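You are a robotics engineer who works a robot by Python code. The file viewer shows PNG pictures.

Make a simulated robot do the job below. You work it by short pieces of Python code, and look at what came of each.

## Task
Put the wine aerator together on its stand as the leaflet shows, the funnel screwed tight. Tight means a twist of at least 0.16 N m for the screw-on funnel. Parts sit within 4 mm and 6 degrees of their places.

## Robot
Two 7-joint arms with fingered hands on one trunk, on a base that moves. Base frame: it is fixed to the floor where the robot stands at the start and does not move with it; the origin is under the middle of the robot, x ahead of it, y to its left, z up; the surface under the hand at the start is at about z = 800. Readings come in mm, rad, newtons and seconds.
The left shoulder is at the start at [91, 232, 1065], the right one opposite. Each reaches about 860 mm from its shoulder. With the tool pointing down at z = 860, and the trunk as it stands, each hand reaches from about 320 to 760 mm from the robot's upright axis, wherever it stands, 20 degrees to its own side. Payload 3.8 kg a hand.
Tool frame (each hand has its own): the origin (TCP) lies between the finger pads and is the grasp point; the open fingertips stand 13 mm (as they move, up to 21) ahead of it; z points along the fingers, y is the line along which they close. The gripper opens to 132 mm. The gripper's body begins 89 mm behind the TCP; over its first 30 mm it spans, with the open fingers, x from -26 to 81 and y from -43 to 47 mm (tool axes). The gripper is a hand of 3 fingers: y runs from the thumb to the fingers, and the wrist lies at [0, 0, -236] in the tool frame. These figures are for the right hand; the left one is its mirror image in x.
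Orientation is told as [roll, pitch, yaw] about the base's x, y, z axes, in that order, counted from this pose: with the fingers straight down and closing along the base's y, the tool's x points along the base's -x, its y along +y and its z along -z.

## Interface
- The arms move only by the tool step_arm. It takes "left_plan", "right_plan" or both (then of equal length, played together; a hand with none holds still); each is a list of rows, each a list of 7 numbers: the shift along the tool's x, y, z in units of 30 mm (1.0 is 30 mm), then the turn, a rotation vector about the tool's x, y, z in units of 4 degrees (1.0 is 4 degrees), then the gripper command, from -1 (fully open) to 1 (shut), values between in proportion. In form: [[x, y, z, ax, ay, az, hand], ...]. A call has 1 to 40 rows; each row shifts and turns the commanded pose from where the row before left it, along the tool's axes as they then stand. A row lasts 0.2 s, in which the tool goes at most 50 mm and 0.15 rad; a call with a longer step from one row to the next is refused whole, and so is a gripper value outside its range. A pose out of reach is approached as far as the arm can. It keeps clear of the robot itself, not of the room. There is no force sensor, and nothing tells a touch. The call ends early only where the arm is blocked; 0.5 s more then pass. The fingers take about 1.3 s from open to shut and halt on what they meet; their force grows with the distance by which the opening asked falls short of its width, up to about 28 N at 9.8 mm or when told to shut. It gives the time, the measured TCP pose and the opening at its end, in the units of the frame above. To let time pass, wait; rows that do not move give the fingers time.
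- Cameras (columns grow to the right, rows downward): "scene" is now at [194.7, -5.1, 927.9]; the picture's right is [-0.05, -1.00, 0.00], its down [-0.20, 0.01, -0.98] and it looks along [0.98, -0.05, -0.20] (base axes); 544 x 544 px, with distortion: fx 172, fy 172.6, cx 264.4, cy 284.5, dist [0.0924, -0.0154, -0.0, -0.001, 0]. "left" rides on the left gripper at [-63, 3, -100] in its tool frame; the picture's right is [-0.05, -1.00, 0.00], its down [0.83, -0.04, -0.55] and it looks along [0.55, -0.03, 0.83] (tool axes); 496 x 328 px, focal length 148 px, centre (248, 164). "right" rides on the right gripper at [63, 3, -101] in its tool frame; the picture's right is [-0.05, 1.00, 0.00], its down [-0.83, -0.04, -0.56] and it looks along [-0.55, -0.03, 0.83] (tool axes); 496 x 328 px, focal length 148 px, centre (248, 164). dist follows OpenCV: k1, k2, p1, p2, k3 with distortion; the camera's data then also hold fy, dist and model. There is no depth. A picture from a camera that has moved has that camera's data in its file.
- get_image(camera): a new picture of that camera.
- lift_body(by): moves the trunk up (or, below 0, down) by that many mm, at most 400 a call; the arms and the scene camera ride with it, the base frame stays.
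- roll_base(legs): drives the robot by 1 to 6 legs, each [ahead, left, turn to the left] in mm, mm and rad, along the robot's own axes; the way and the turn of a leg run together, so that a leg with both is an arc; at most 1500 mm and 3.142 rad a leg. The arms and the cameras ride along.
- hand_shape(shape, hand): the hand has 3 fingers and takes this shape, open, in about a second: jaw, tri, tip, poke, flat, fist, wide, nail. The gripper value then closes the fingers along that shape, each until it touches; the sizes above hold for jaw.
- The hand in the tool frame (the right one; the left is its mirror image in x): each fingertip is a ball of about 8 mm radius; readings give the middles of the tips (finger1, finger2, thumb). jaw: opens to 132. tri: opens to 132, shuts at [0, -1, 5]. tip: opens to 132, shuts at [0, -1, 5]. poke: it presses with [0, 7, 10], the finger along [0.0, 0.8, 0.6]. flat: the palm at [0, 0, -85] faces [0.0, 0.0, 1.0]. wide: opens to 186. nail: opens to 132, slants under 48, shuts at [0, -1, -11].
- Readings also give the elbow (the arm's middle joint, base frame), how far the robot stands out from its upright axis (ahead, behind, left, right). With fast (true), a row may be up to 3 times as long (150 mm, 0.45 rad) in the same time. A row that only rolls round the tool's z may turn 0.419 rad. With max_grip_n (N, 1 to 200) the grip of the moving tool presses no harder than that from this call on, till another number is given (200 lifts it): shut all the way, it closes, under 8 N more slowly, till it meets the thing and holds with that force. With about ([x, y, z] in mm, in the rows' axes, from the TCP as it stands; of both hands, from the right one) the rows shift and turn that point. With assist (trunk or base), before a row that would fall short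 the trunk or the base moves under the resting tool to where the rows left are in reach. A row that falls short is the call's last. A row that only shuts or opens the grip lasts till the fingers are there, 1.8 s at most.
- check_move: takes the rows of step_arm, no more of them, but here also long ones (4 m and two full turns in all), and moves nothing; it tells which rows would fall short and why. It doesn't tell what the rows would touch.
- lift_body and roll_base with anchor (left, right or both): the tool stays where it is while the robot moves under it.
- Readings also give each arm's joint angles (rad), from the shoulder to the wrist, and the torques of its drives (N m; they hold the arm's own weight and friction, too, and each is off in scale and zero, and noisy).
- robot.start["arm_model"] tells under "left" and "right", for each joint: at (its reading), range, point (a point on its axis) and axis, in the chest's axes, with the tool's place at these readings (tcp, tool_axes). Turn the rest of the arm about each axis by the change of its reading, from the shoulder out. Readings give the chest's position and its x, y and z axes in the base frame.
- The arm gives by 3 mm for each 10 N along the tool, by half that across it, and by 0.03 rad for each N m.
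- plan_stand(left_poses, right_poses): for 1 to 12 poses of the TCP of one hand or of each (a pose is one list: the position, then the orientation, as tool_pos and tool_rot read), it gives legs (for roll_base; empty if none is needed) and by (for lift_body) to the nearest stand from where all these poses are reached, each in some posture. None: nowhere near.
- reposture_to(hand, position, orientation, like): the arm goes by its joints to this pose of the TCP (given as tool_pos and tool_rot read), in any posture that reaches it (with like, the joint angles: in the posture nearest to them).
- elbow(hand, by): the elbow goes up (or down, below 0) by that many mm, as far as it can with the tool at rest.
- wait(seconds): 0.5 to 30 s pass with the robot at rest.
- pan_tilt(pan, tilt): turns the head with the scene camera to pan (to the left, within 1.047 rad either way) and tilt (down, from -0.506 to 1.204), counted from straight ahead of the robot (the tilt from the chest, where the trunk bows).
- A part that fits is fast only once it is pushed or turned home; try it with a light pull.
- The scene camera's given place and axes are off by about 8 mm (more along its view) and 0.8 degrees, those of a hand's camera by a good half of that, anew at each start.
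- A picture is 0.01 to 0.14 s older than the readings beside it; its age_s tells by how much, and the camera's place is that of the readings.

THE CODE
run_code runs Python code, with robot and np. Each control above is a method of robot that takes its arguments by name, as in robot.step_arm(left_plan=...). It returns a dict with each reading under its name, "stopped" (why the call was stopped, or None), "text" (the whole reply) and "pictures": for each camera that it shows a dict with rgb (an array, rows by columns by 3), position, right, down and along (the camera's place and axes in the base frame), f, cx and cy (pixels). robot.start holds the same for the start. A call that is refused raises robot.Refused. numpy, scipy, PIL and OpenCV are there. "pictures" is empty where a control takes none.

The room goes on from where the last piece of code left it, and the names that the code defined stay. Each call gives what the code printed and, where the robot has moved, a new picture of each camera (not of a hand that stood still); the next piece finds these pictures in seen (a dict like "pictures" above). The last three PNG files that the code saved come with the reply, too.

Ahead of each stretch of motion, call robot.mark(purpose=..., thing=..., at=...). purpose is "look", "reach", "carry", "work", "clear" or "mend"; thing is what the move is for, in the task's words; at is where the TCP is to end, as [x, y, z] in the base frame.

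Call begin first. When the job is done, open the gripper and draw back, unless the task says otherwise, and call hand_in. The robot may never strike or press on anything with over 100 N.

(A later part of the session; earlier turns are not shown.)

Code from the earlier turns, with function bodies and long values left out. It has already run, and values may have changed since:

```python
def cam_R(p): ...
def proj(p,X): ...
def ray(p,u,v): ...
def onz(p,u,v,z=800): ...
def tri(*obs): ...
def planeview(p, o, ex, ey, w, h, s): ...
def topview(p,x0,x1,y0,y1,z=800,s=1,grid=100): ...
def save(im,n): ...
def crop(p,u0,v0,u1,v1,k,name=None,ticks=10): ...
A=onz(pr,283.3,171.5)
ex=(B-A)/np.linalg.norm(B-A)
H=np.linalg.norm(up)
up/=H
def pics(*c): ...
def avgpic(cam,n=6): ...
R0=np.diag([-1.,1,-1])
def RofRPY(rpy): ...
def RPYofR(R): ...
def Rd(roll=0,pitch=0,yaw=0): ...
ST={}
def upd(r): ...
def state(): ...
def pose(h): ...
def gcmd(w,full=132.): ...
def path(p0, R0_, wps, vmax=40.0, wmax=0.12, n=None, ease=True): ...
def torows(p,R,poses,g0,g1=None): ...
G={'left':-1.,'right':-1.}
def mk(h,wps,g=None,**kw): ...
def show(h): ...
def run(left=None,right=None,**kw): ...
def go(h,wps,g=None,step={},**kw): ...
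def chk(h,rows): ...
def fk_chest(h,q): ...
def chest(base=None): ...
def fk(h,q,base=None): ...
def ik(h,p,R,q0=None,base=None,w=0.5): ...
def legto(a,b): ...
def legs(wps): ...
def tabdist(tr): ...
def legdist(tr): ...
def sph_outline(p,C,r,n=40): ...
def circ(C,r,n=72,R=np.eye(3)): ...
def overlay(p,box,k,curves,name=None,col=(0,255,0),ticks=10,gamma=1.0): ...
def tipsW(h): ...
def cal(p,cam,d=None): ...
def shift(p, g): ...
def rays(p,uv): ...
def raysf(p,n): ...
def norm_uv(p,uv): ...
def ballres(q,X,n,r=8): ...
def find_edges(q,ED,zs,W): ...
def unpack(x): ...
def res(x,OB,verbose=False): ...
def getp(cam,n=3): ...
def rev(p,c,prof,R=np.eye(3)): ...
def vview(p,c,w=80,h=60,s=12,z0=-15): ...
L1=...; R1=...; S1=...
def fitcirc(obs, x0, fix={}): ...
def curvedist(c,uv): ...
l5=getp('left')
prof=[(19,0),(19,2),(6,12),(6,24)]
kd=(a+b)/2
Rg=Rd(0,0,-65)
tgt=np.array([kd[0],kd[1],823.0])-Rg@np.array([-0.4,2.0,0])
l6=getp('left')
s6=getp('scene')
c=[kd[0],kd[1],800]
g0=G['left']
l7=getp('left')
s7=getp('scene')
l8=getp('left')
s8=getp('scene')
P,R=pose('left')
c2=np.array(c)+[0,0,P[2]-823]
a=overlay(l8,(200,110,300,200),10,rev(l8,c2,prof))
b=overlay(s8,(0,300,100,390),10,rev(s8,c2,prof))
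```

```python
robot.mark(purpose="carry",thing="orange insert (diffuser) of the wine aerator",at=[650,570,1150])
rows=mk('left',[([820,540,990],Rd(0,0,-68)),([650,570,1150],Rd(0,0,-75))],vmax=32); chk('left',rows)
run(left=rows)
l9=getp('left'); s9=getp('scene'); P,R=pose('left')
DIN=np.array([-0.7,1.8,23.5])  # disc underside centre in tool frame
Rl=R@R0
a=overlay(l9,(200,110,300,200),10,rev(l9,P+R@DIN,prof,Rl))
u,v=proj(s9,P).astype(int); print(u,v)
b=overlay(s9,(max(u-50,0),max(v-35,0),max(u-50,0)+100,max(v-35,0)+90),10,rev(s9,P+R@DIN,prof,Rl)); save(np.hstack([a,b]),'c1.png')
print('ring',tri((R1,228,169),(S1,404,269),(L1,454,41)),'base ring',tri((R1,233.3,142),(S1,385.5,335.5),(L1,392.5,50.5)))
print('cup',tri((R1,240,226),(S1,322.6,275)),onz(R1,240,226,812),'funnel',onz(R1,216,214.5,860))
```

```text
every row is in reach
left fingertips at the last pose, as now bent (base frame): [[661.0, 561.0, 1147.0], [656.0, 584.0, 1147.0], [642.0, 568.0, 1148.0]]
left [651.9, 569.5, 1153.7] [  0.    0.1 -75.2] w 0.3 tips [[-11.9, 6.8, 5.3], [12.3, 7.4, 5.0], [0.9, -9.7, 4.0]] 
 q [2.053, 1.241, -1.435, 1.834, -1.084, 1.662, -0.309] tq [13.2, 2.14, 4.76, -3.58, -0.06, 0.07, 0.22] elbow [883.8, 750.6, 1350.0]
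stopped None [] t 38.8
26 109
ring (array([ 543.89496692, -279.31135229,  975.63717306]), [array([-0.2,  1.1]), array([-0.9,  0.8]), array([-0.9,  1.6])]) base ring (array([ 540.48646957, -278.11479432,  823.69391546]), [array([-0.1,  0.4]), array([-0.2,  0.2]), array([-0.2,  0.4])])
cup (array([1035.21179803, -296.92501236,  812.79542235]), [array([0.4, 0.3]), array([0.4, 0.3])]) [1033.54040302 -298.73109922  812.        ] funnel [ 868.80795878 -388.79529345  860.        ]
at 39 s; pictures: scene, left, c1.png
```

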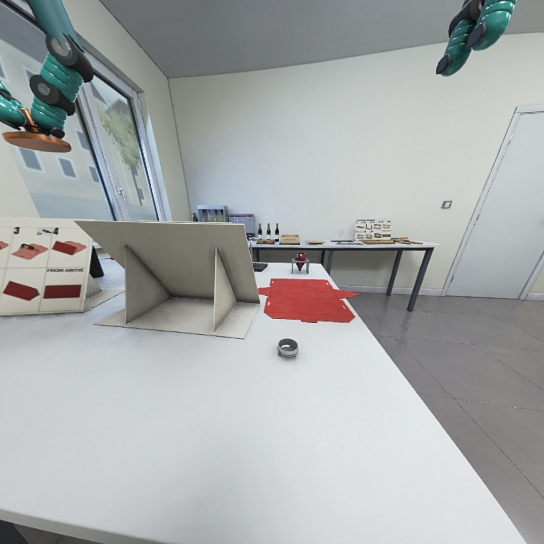

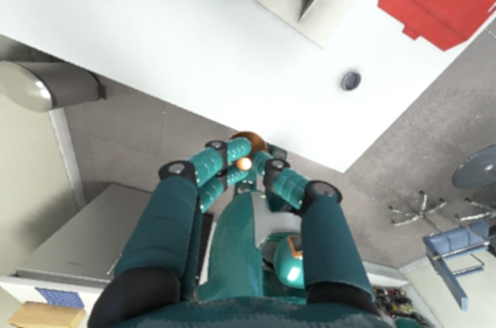

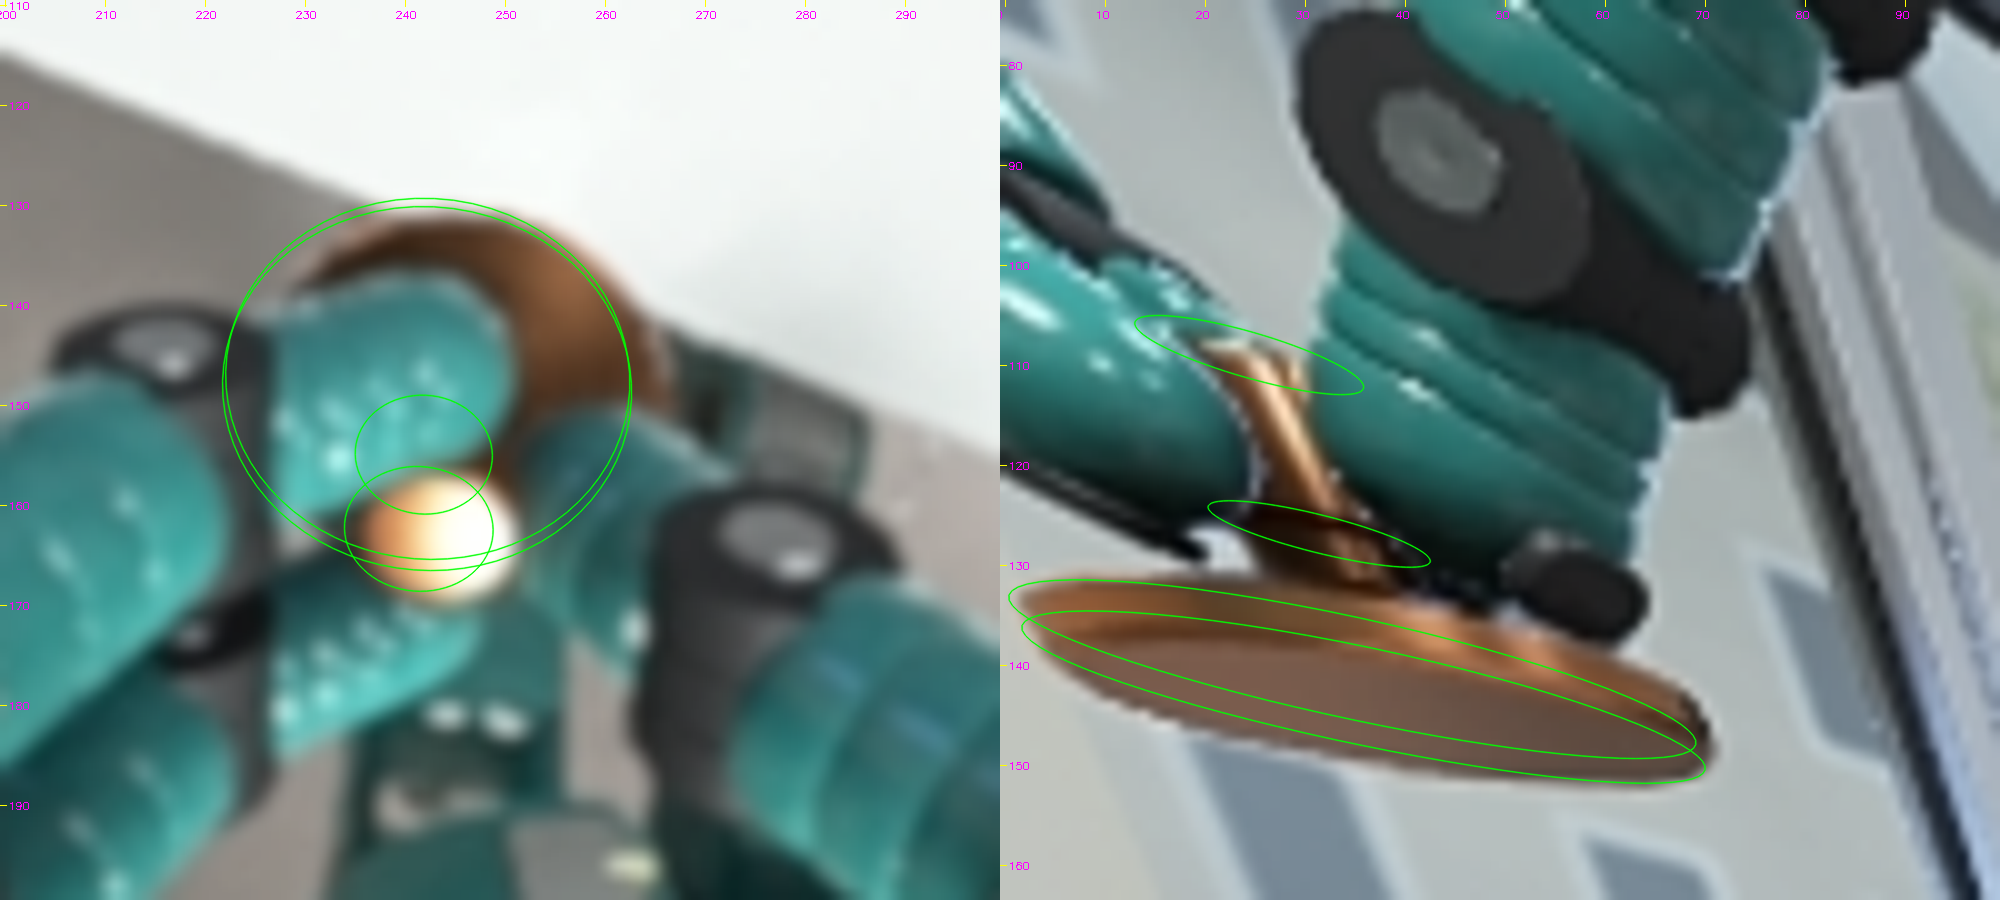

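```python
qr=ST['right_joint angles']; ql=ST['left_joint angles']
T=[('cup','right',[1035,-297,818],Rd(0,-45,70)),('cupplace','right',[540,-278,838],Rd(0,-45,125)),('body','right',[285,-192,892],Rd(0,0,90)),('bodyup','right',[285,-192,1080],Rd(0,0,90)),
('bodyplace','right',[542,-279,1000],Rd(0,0,85)),('bodyover','right',[542,-279,1090],Rd(0,0,85)),('diff','left',[542,-279,1030],Rd(0,0,90)),('funnel','right',[869,-389,850],Rd(0,0,90))]
for b in([400,-700,90],[480,-700,90],[480,-700,105],[560,-700,110]):
    print(b)
    for n,h,p_,R_ in T:
        q,e=ik(h,np.array(p_),R_,base=[b[0],b[1],np.radians(b[2])]); print('  ',n,q.round(2),round(e,1),fk(h,q,[b[0],b[1],np.radians(b[2])])[2][3].round())
```

```text
[400, -700, 90]
   cup [-0.25  1.21  0.09  1.67  0.79 -0.6  -0.98] 0.0 [ 945. -739. 1071.]
   cupplace [ 0.68  1.12 -1.03  2.25  0.42 -0.85 -0.71] 0.0 [ 903. -539. 1056.]
   body [ 1.66  0.03 -1.28  0.73  1.47 -1.49 -0.56] 0.0 [ 520. -375. 1156.]
   bodyup [ 1.97  0.09 -1.15  0.64  1.62 -1.75 -0.6 ] 0.0 [ 509. -382. 1261.]
   bodyplace [ 1.45  0.94 -1.02  1.9   1.6  -1.72 -0.24] 0.0 [ 811. -401. 1190.]
   bodyover [ 1.61  0.96 -0.95  1.82  1.76 -1.85 -0.24] 0.0 [ 802. -399. 1239.]
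   diff [ 2.04  0.24 -1.5   1.19 -1.2   1.45 -0.23] 0.0 [ 259. -374. 1291.]
   funnel [ 0.94  1.8  -1.32  2.01  1.58 -0.99 -1.11] 0.0 [ 954. -626. 1248.]
[480, -700, 90]
   cup [ 0.36  1.71 -1.02  1.95  0.07 -0.56  0.33] 0.0 [1043. -647. 1204.]
   cupplace [ 0.86  0.9  -1.19  2.21  0.32 -1.04 -0.55] 0.0 [ 926. -480. 1034.]
   body [ 1.81 -0.3  -1.52  0.19  1.79 -1.39 -0.74] 21.9 [ 502. -434. 1164.]
   bodyup [ 2.13 -0.19 -1.52  0.19  2.01 -1.65 -0.76] 26.2 [ 502. -437. 1261.]
   bodyplace [ 1.54  0.73 -1.08  1.79  1.58 -1.73 -0.12] 0.0 [ 824. -368. 1190.]
   bodyover [ 1.7   0.75 -1.01  1.72  1.73 -1.83 -0.13] 0.0 [ 815. -369. 1244.]
   diff [ 1.99  0.49 -1.5   1.49 -1.24  1.43 -0.19] 0.0 [ 257. -363. 1300.]
   funnel [ 0.93  1.68 -1.22  2.18  1.44 -1.11 -0.8 ] 0.0 [1032. -599. 1223.]
[480, -700, 105]
   cup [ 0.64  1.95 -1.77  2.05 -0.51 -0.67  1.14] 0.0 [1008. -535. 1271.]
   cupplace [ 0.67  1.14 -1.14  2.4   0.16 -1.11 -0.32] 0.0 [ 930. -419. 1059.]
   body [ 1.62  0.15 -1.26  0.77  1.46 -1.49 -0.39] 0.0 [ 548. -332. 1155.]
   bodyup [ 1.92  0.21 -1.16  0.69  1.61 -1.76 -0.43] 0.0 [ 538. -340. 1259.]
   bodyplace [ 1.4   1.05 -0.99  2.04  1.63 -1.71  0.05] 0.0 [ 835. -318. 1192.]
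   bodyover [ 1.58  1.08 -0.93  1.97  1.81 -1.83  0.05] 0.0 [ 826. -318. 1243.]
   diff [ 2.06  0.17 -1.47  1.2  -1.21  1.45 -0.41] 0.0 [ 281. -423. 1290.]
   funnel [ 1.    2.06 -1.61  2.34  1.41 -0.8  -0.74] 0.0 [1003. -552. 1298.]
[560, -700, 110]
   cup [ 0.57  1.94 -1.75  2.28 -0.39 -0.94  1.05] 0.0 [1073. -488. 1267.]
   cupplace [ 0.85  0.97 -1.3   2.35  0.13 -1.31 -0.16] 0.0 [ 924. -344. 1045.]
   body [ 1.74 -0.12 -1.47  0.19  1.73 -1.42 -0.59] 11.0 [ 525. -390. 1163.]
   bodyup [ 2.04 -0.02 -1.46  0.19  1.89 -1.69 -0.6 ] 15.8 [ 527. -393. 1261.]
   bodyplace [ 1.45  0.92 -1.02  1.96  1.61 -1.73  0.19] 0.0 [ 837. -277. 1189.]
   bodyover [ 1.64  0.95 -0.98  1.89  1.79 -1.83  0.19] 0.0 [ 830. -279. 1245.]
   diff [ 2.02  0.3  -1.46  1.34 -1.23  1.45 -0.49] 0.0 [ 294. -444. 1293.]
   funnel [ 0.71  2.   -1.29  2.51  1.24 -0.85 -0.34] 0.0 [1064. -487. 1290.]
at 39 s; pictures: none, as the robot has not moved
```

```python
L,tr=legs([(150,1020,-65),(-150,620,-5),(-215,-300,8),(50,-690,62),(430,-705,95)])
print(np.round(L,2), legdist(tr)[::8].round(), legdist(tr).min(), tabdist(tr).min())
assert legdist(tr).min()>340
robot.mark(purpose="reach",thing="drip cup (carrying the orange insert along)",at=[682,-307,1181])
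r=upd(robot.roll_base(legs=L)); print(r['text'])
sA,rA,lA=getp('scene',4),getp('right',4),getp('left',3)
crop(sA,0,100,544,544,3,'c1.png',ticks=20); crop(rA,0,0,496,328,3,'c2.png',ticks=20)
```

```text
[[-1.2009e+02 -2.7362e+02  3.9000e-01]
 [-1.7090e+01 -5.2332e+02  1.0500e+00]
 [-8.9250e+01 -9.1996e+02  2.3000e-01]
 [-6.8700e+00 -4.8938e+02  9.4000e-01]
 [ 6.1910e+01 -3.8060e+02  5.8000e-01]] [363. 358. 356. 358. 363. 371. 382. 377. 375. 376. 383. 393. 407. 445.
 524. 625. 568. 474. 407. 381. 368. 360. 358. 360. 368. 379. 382. 389.
 400. 415. 432. 453.] 355.91771749104015 270.5922250534154
clock: 62.8
left_tool_pos: [231.9, -312.2, 1152.1]
left_tool_rot: [0.0, 0.002, 1.952]
left_gripper_width: 0.2
left_shape: tri
left_fingertips: [[-11.9, 6.8, 5.3], [12.3, 7.4, 5.0], [0.9, -9.7, 4.0]]
left_joint angles: [2.053, 1.241, -1.435, 1.836, -1.084, 1.662, -0.309]
left_joint torques: [13.28, 2.5, 4.56, -3.51, -0.13, 0.18, 0.17]
left_elbow: [19.0, -520.5, 1346.9]
right_tool_pos: [645.6, -270.1, 1181.8]
right_tool_rot: [-0.002, -0.005, 1.731]
right_gripper_width: 132.1
right_shape: jaw
right_fingertips: [[12.5, 74.1, 4.8], [-11.0, 74.0, 5.4], [-0.2, -75.5, 3.7]]
right_joint angles: [1.677, 1.206, -0.806, 1.873, 1.967, -2.012, -0.394]
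right_joint torques: [12.96, 4.12, 5.9, -1.36, 0.06, -0.05, -0.04]
right_elbow: [895.2, -358.3, 1280.7]
trunk travel left (down, up): [-479.0, 2.0]
robot x, y, heading: [488.4, -681.2, 1.728]
stands out: [493.0, 280.0, 507.0, 527.0]
chest position: [489.9, -696.9, 1182.3]
chest axes: [[-0.1579, 0.9784, -0.1337], [-0.9872, -0.1592, 0.0003], [-0.021, 0.1321, 0.991]]
head pan, tilt: [0.002, 0.351]
cut short: leg 2
at 63 s; pictures: scene, right, left, c1.png, c2.png
```

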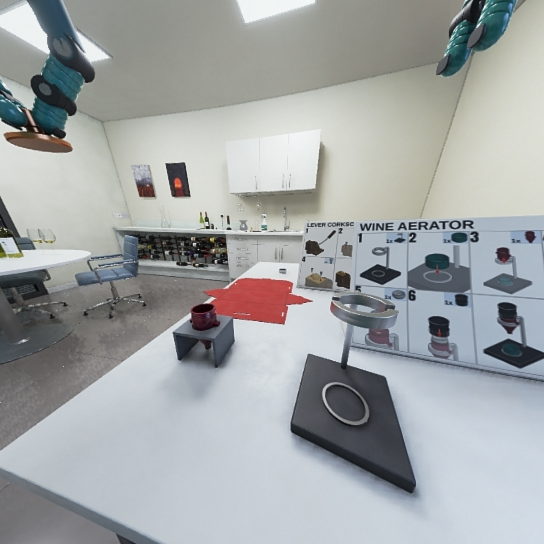

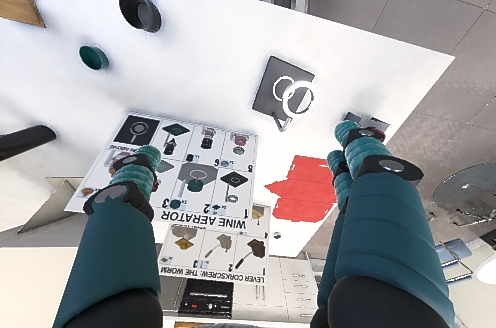

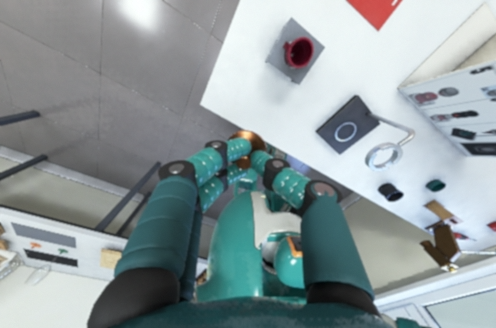

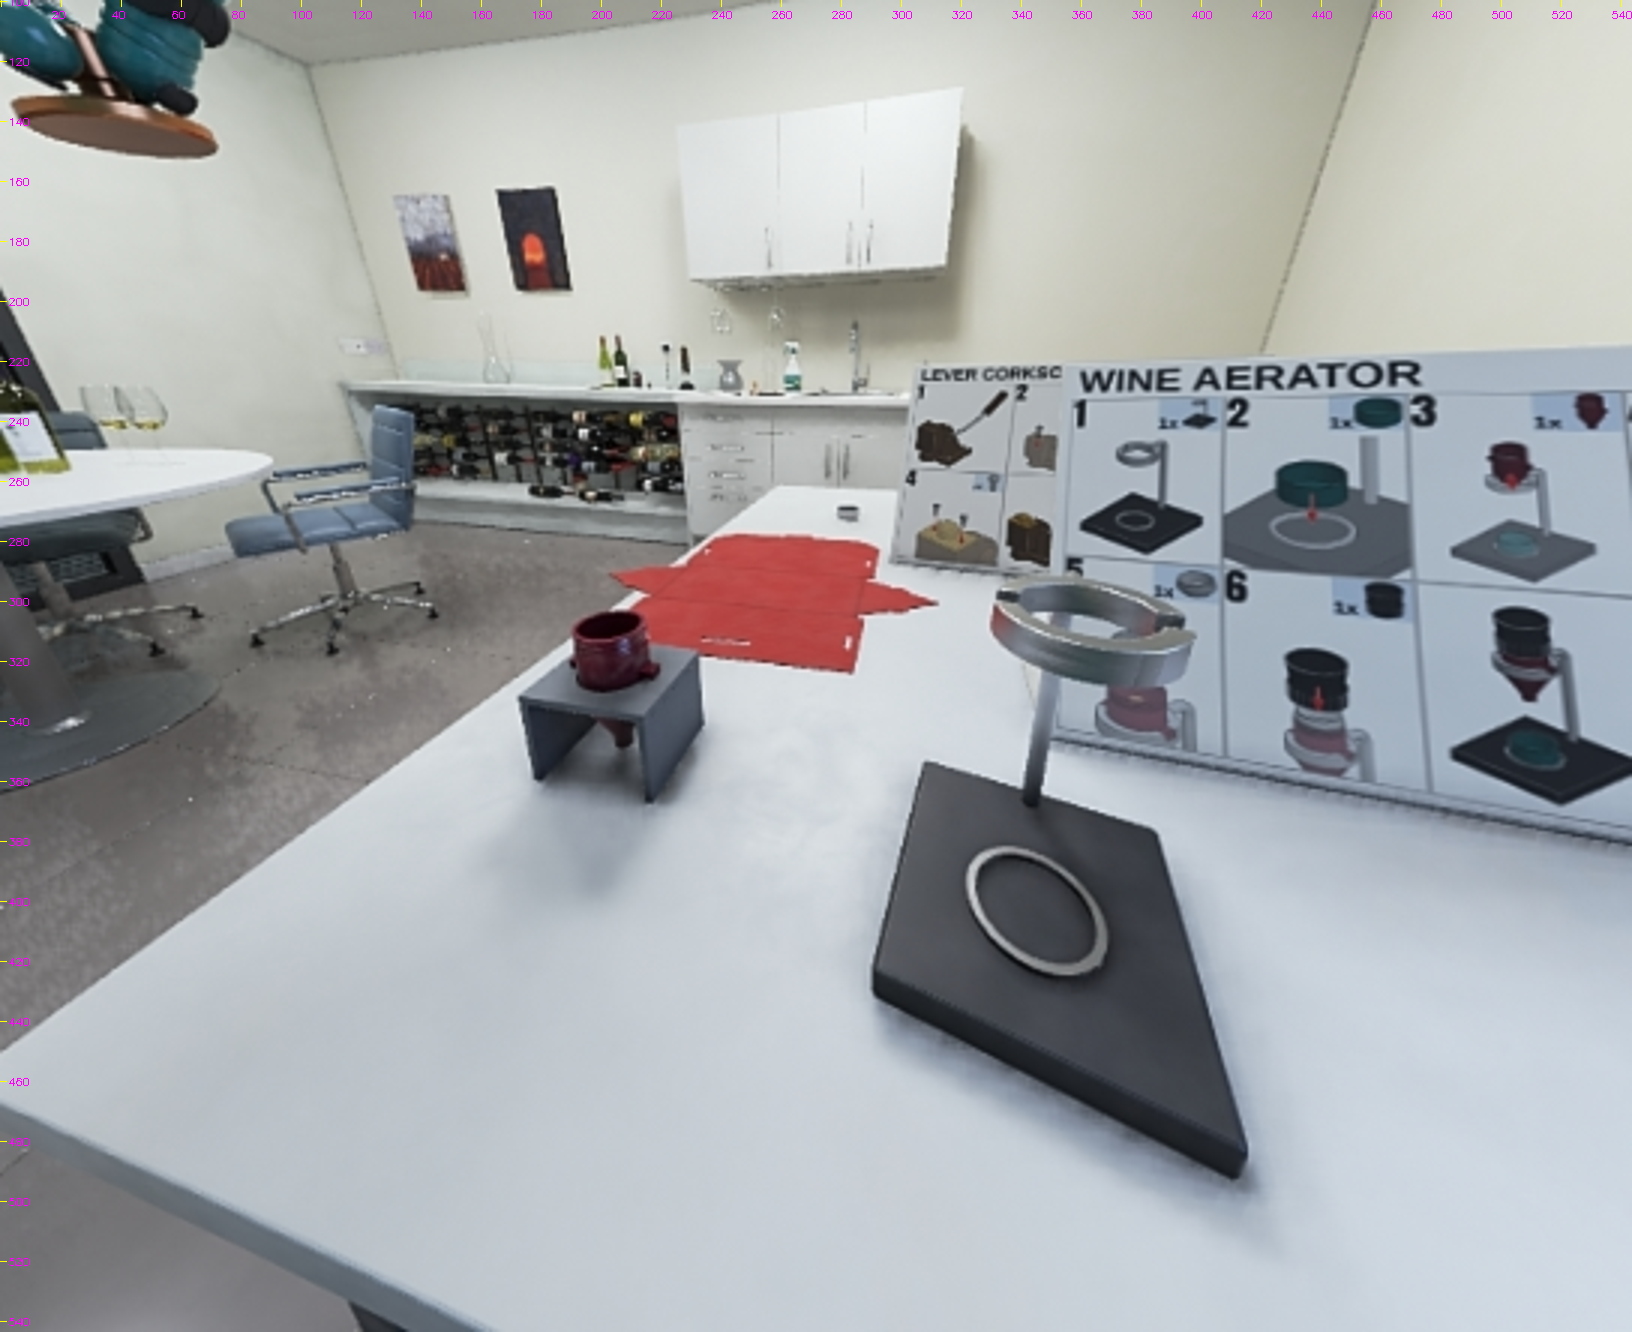

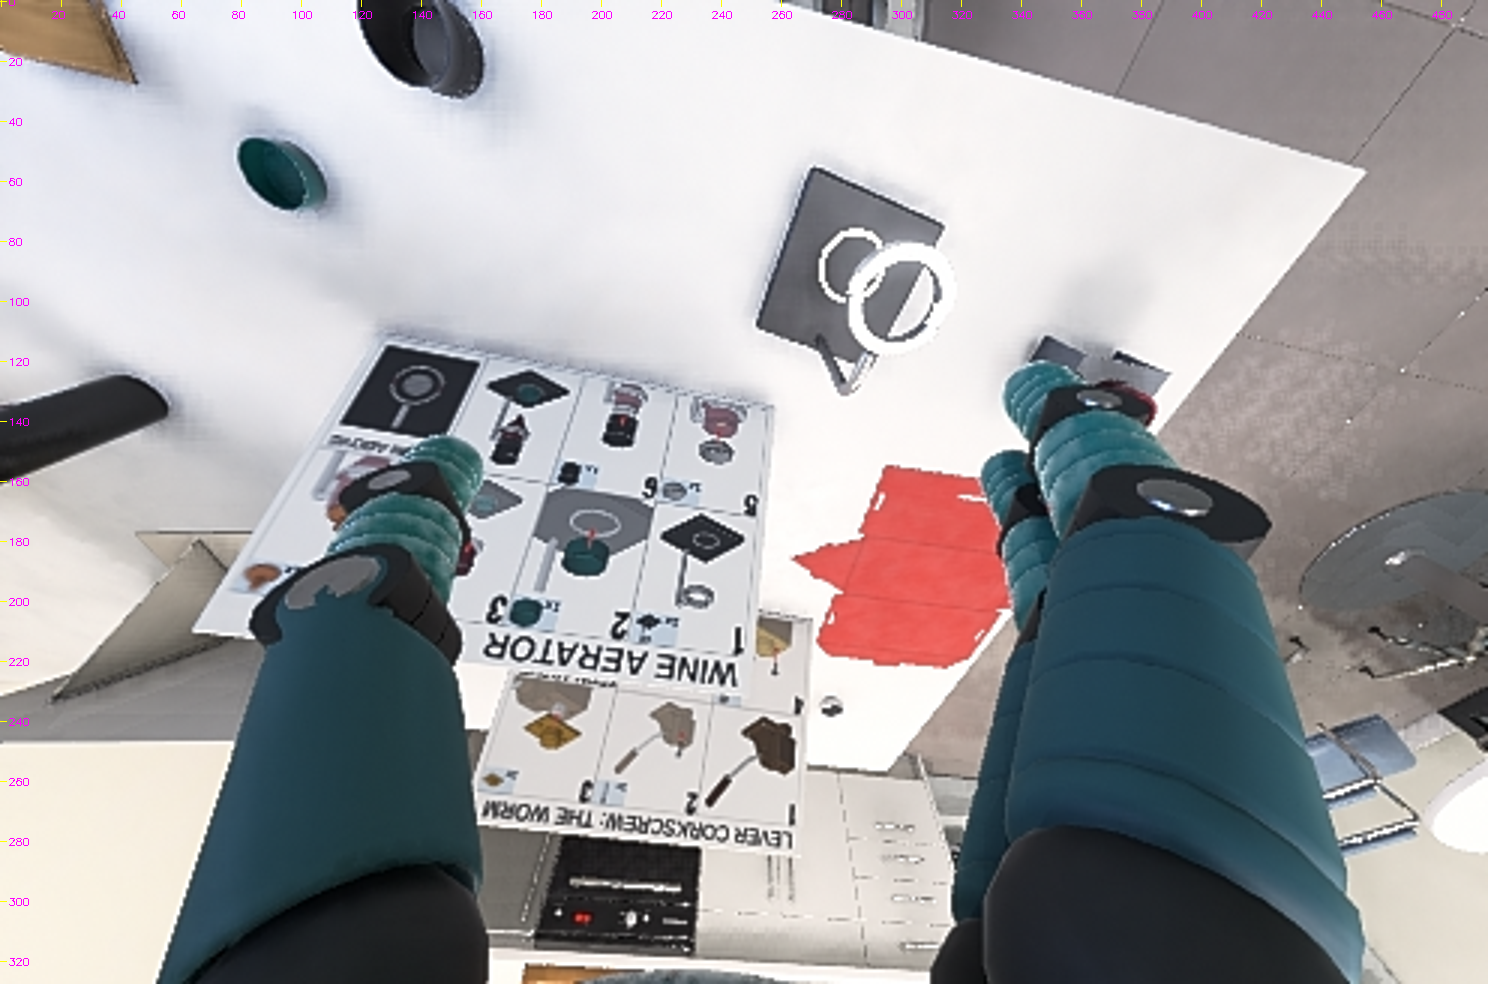

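```python
robot.mark(purpose="look",thing="leaflet, drip cup and funnel",at=[646,-270,1182])
upd(robot.pan_tilt(pan=-0.58,tilt=0.4))
sB=getp('scene',5)
im=planeview(sB,A+up*(H+10)-ex*15,ex,-up,480,H+30,4); save(im,'leaf.png')
crop(sB,0,100,544,544,3,'c1.png',ticks=20)
```

```text
at 64 s; pictures: scene, leaf.png, c1.png
```

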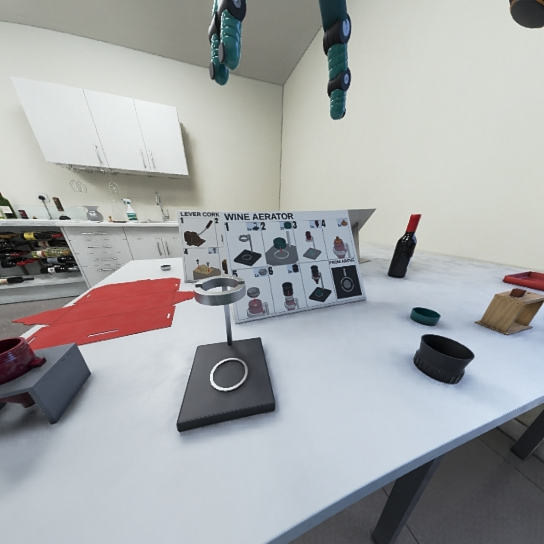

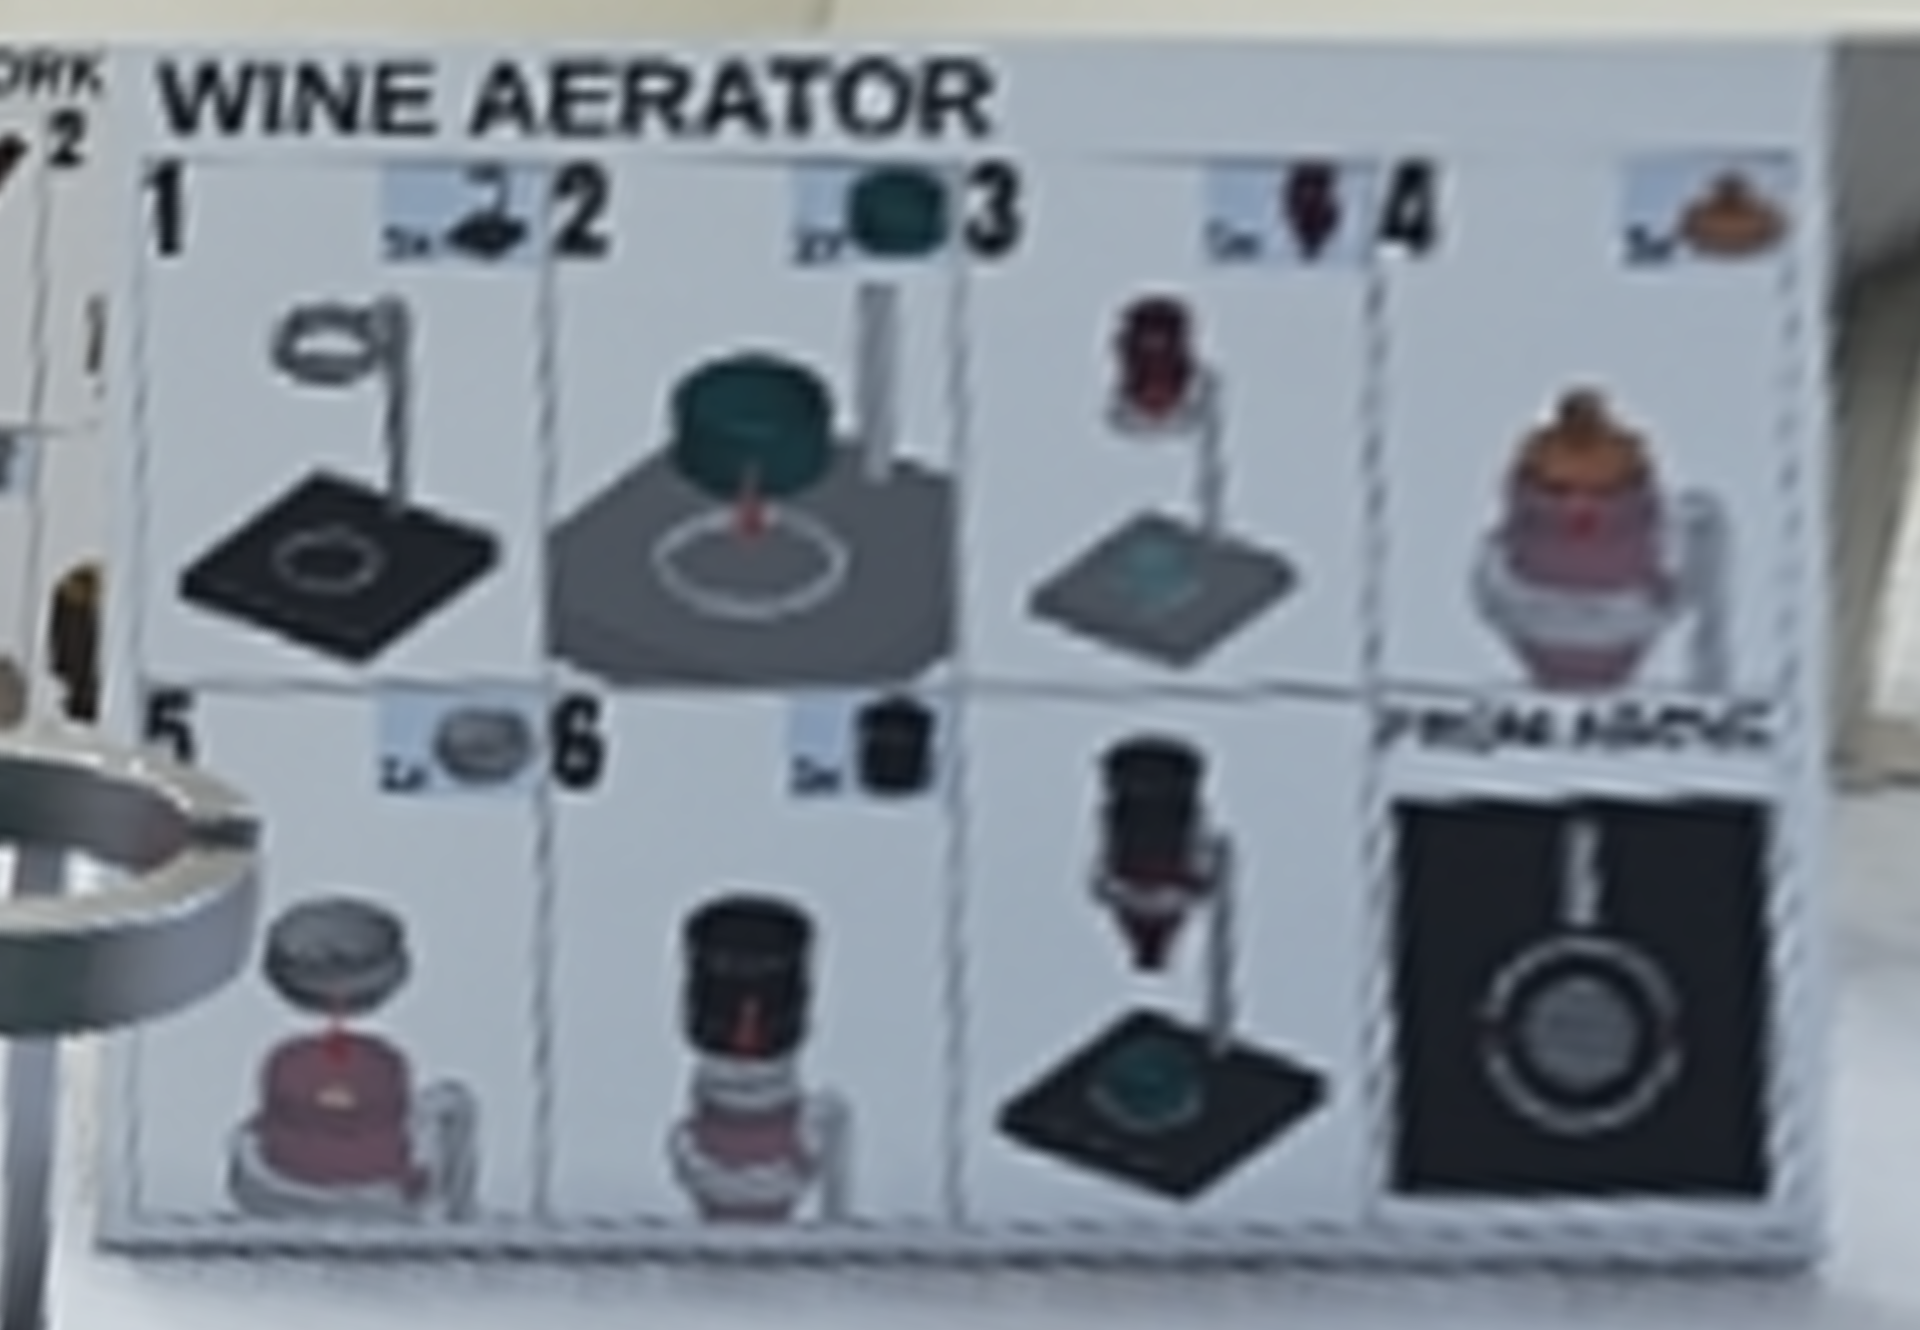

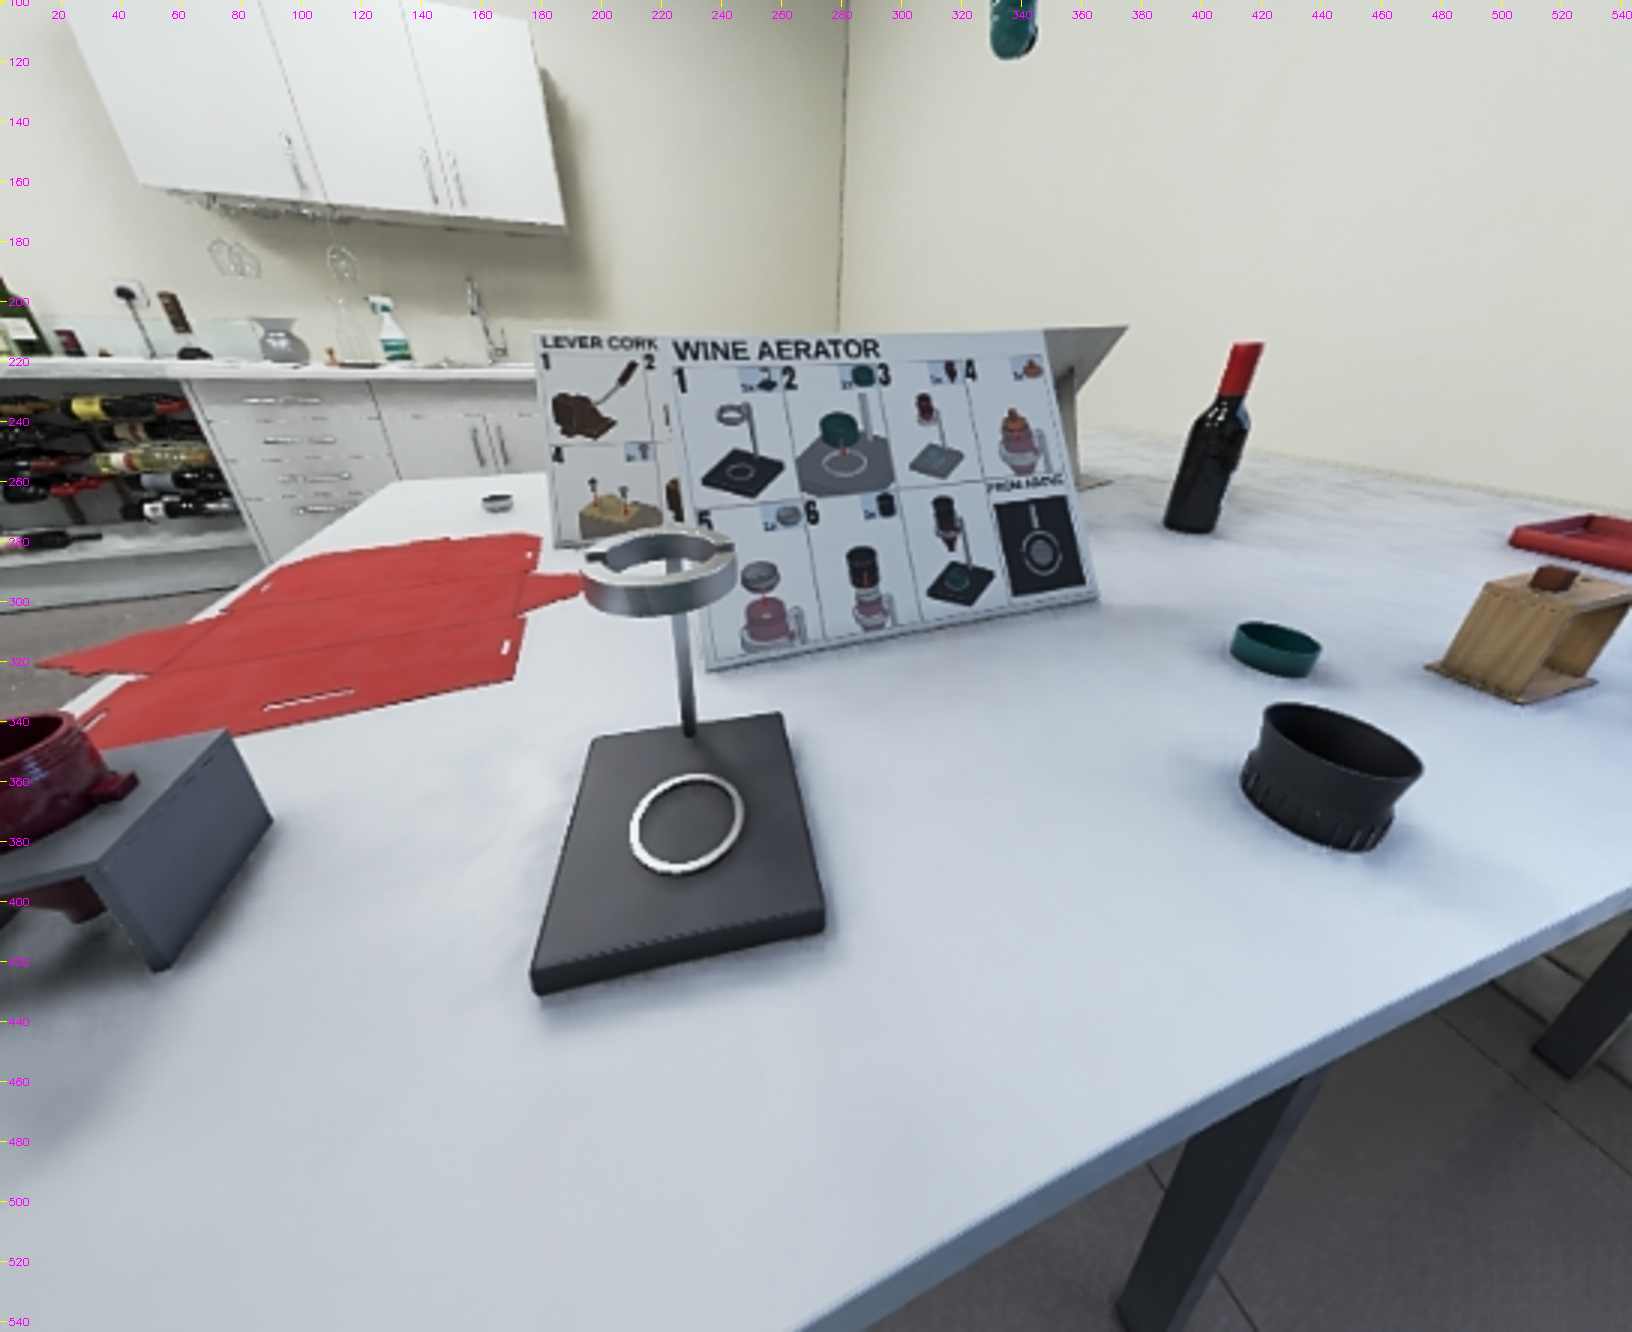

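```python
a=crop(sB,400,295,450,335,16); b=crop(rA,72,38,122,78,16); c=crop(sB,200,350,256,398,14); d=crop(sA,315,375,371,431,14)
def tile(rows):
    W=max(sum(i.shape[1] for i in r) for r in rows); out=[]
    for r in rows:
        Hh=max(i.shape[0] for i in r); row=np.zeros((Hh,W,3),np.uint8); x=0
        for i in r: row[:i.shape[0],x:x+i.shape[1]]=i; x+=i.shape[1]
        out.append(row)
    return np.vstack(out)
save(tile([[a,b],[c,d]]),'c1.png')
save(tile([[crop(sB,186,270,252,312,14),crop(sA,324,285,404,335,12)],[crop(rA,266,68,326,124,14),crop(lA,325,112,415,178,11)]]),'c2.png')
save(tile([[crop(sB,405,325,482,392,13),crop(rA,112,0,168,40,14)]]),'c3.png')
```

```text
at 64 s; pictures: c1.png, c2.png, c3.png
```

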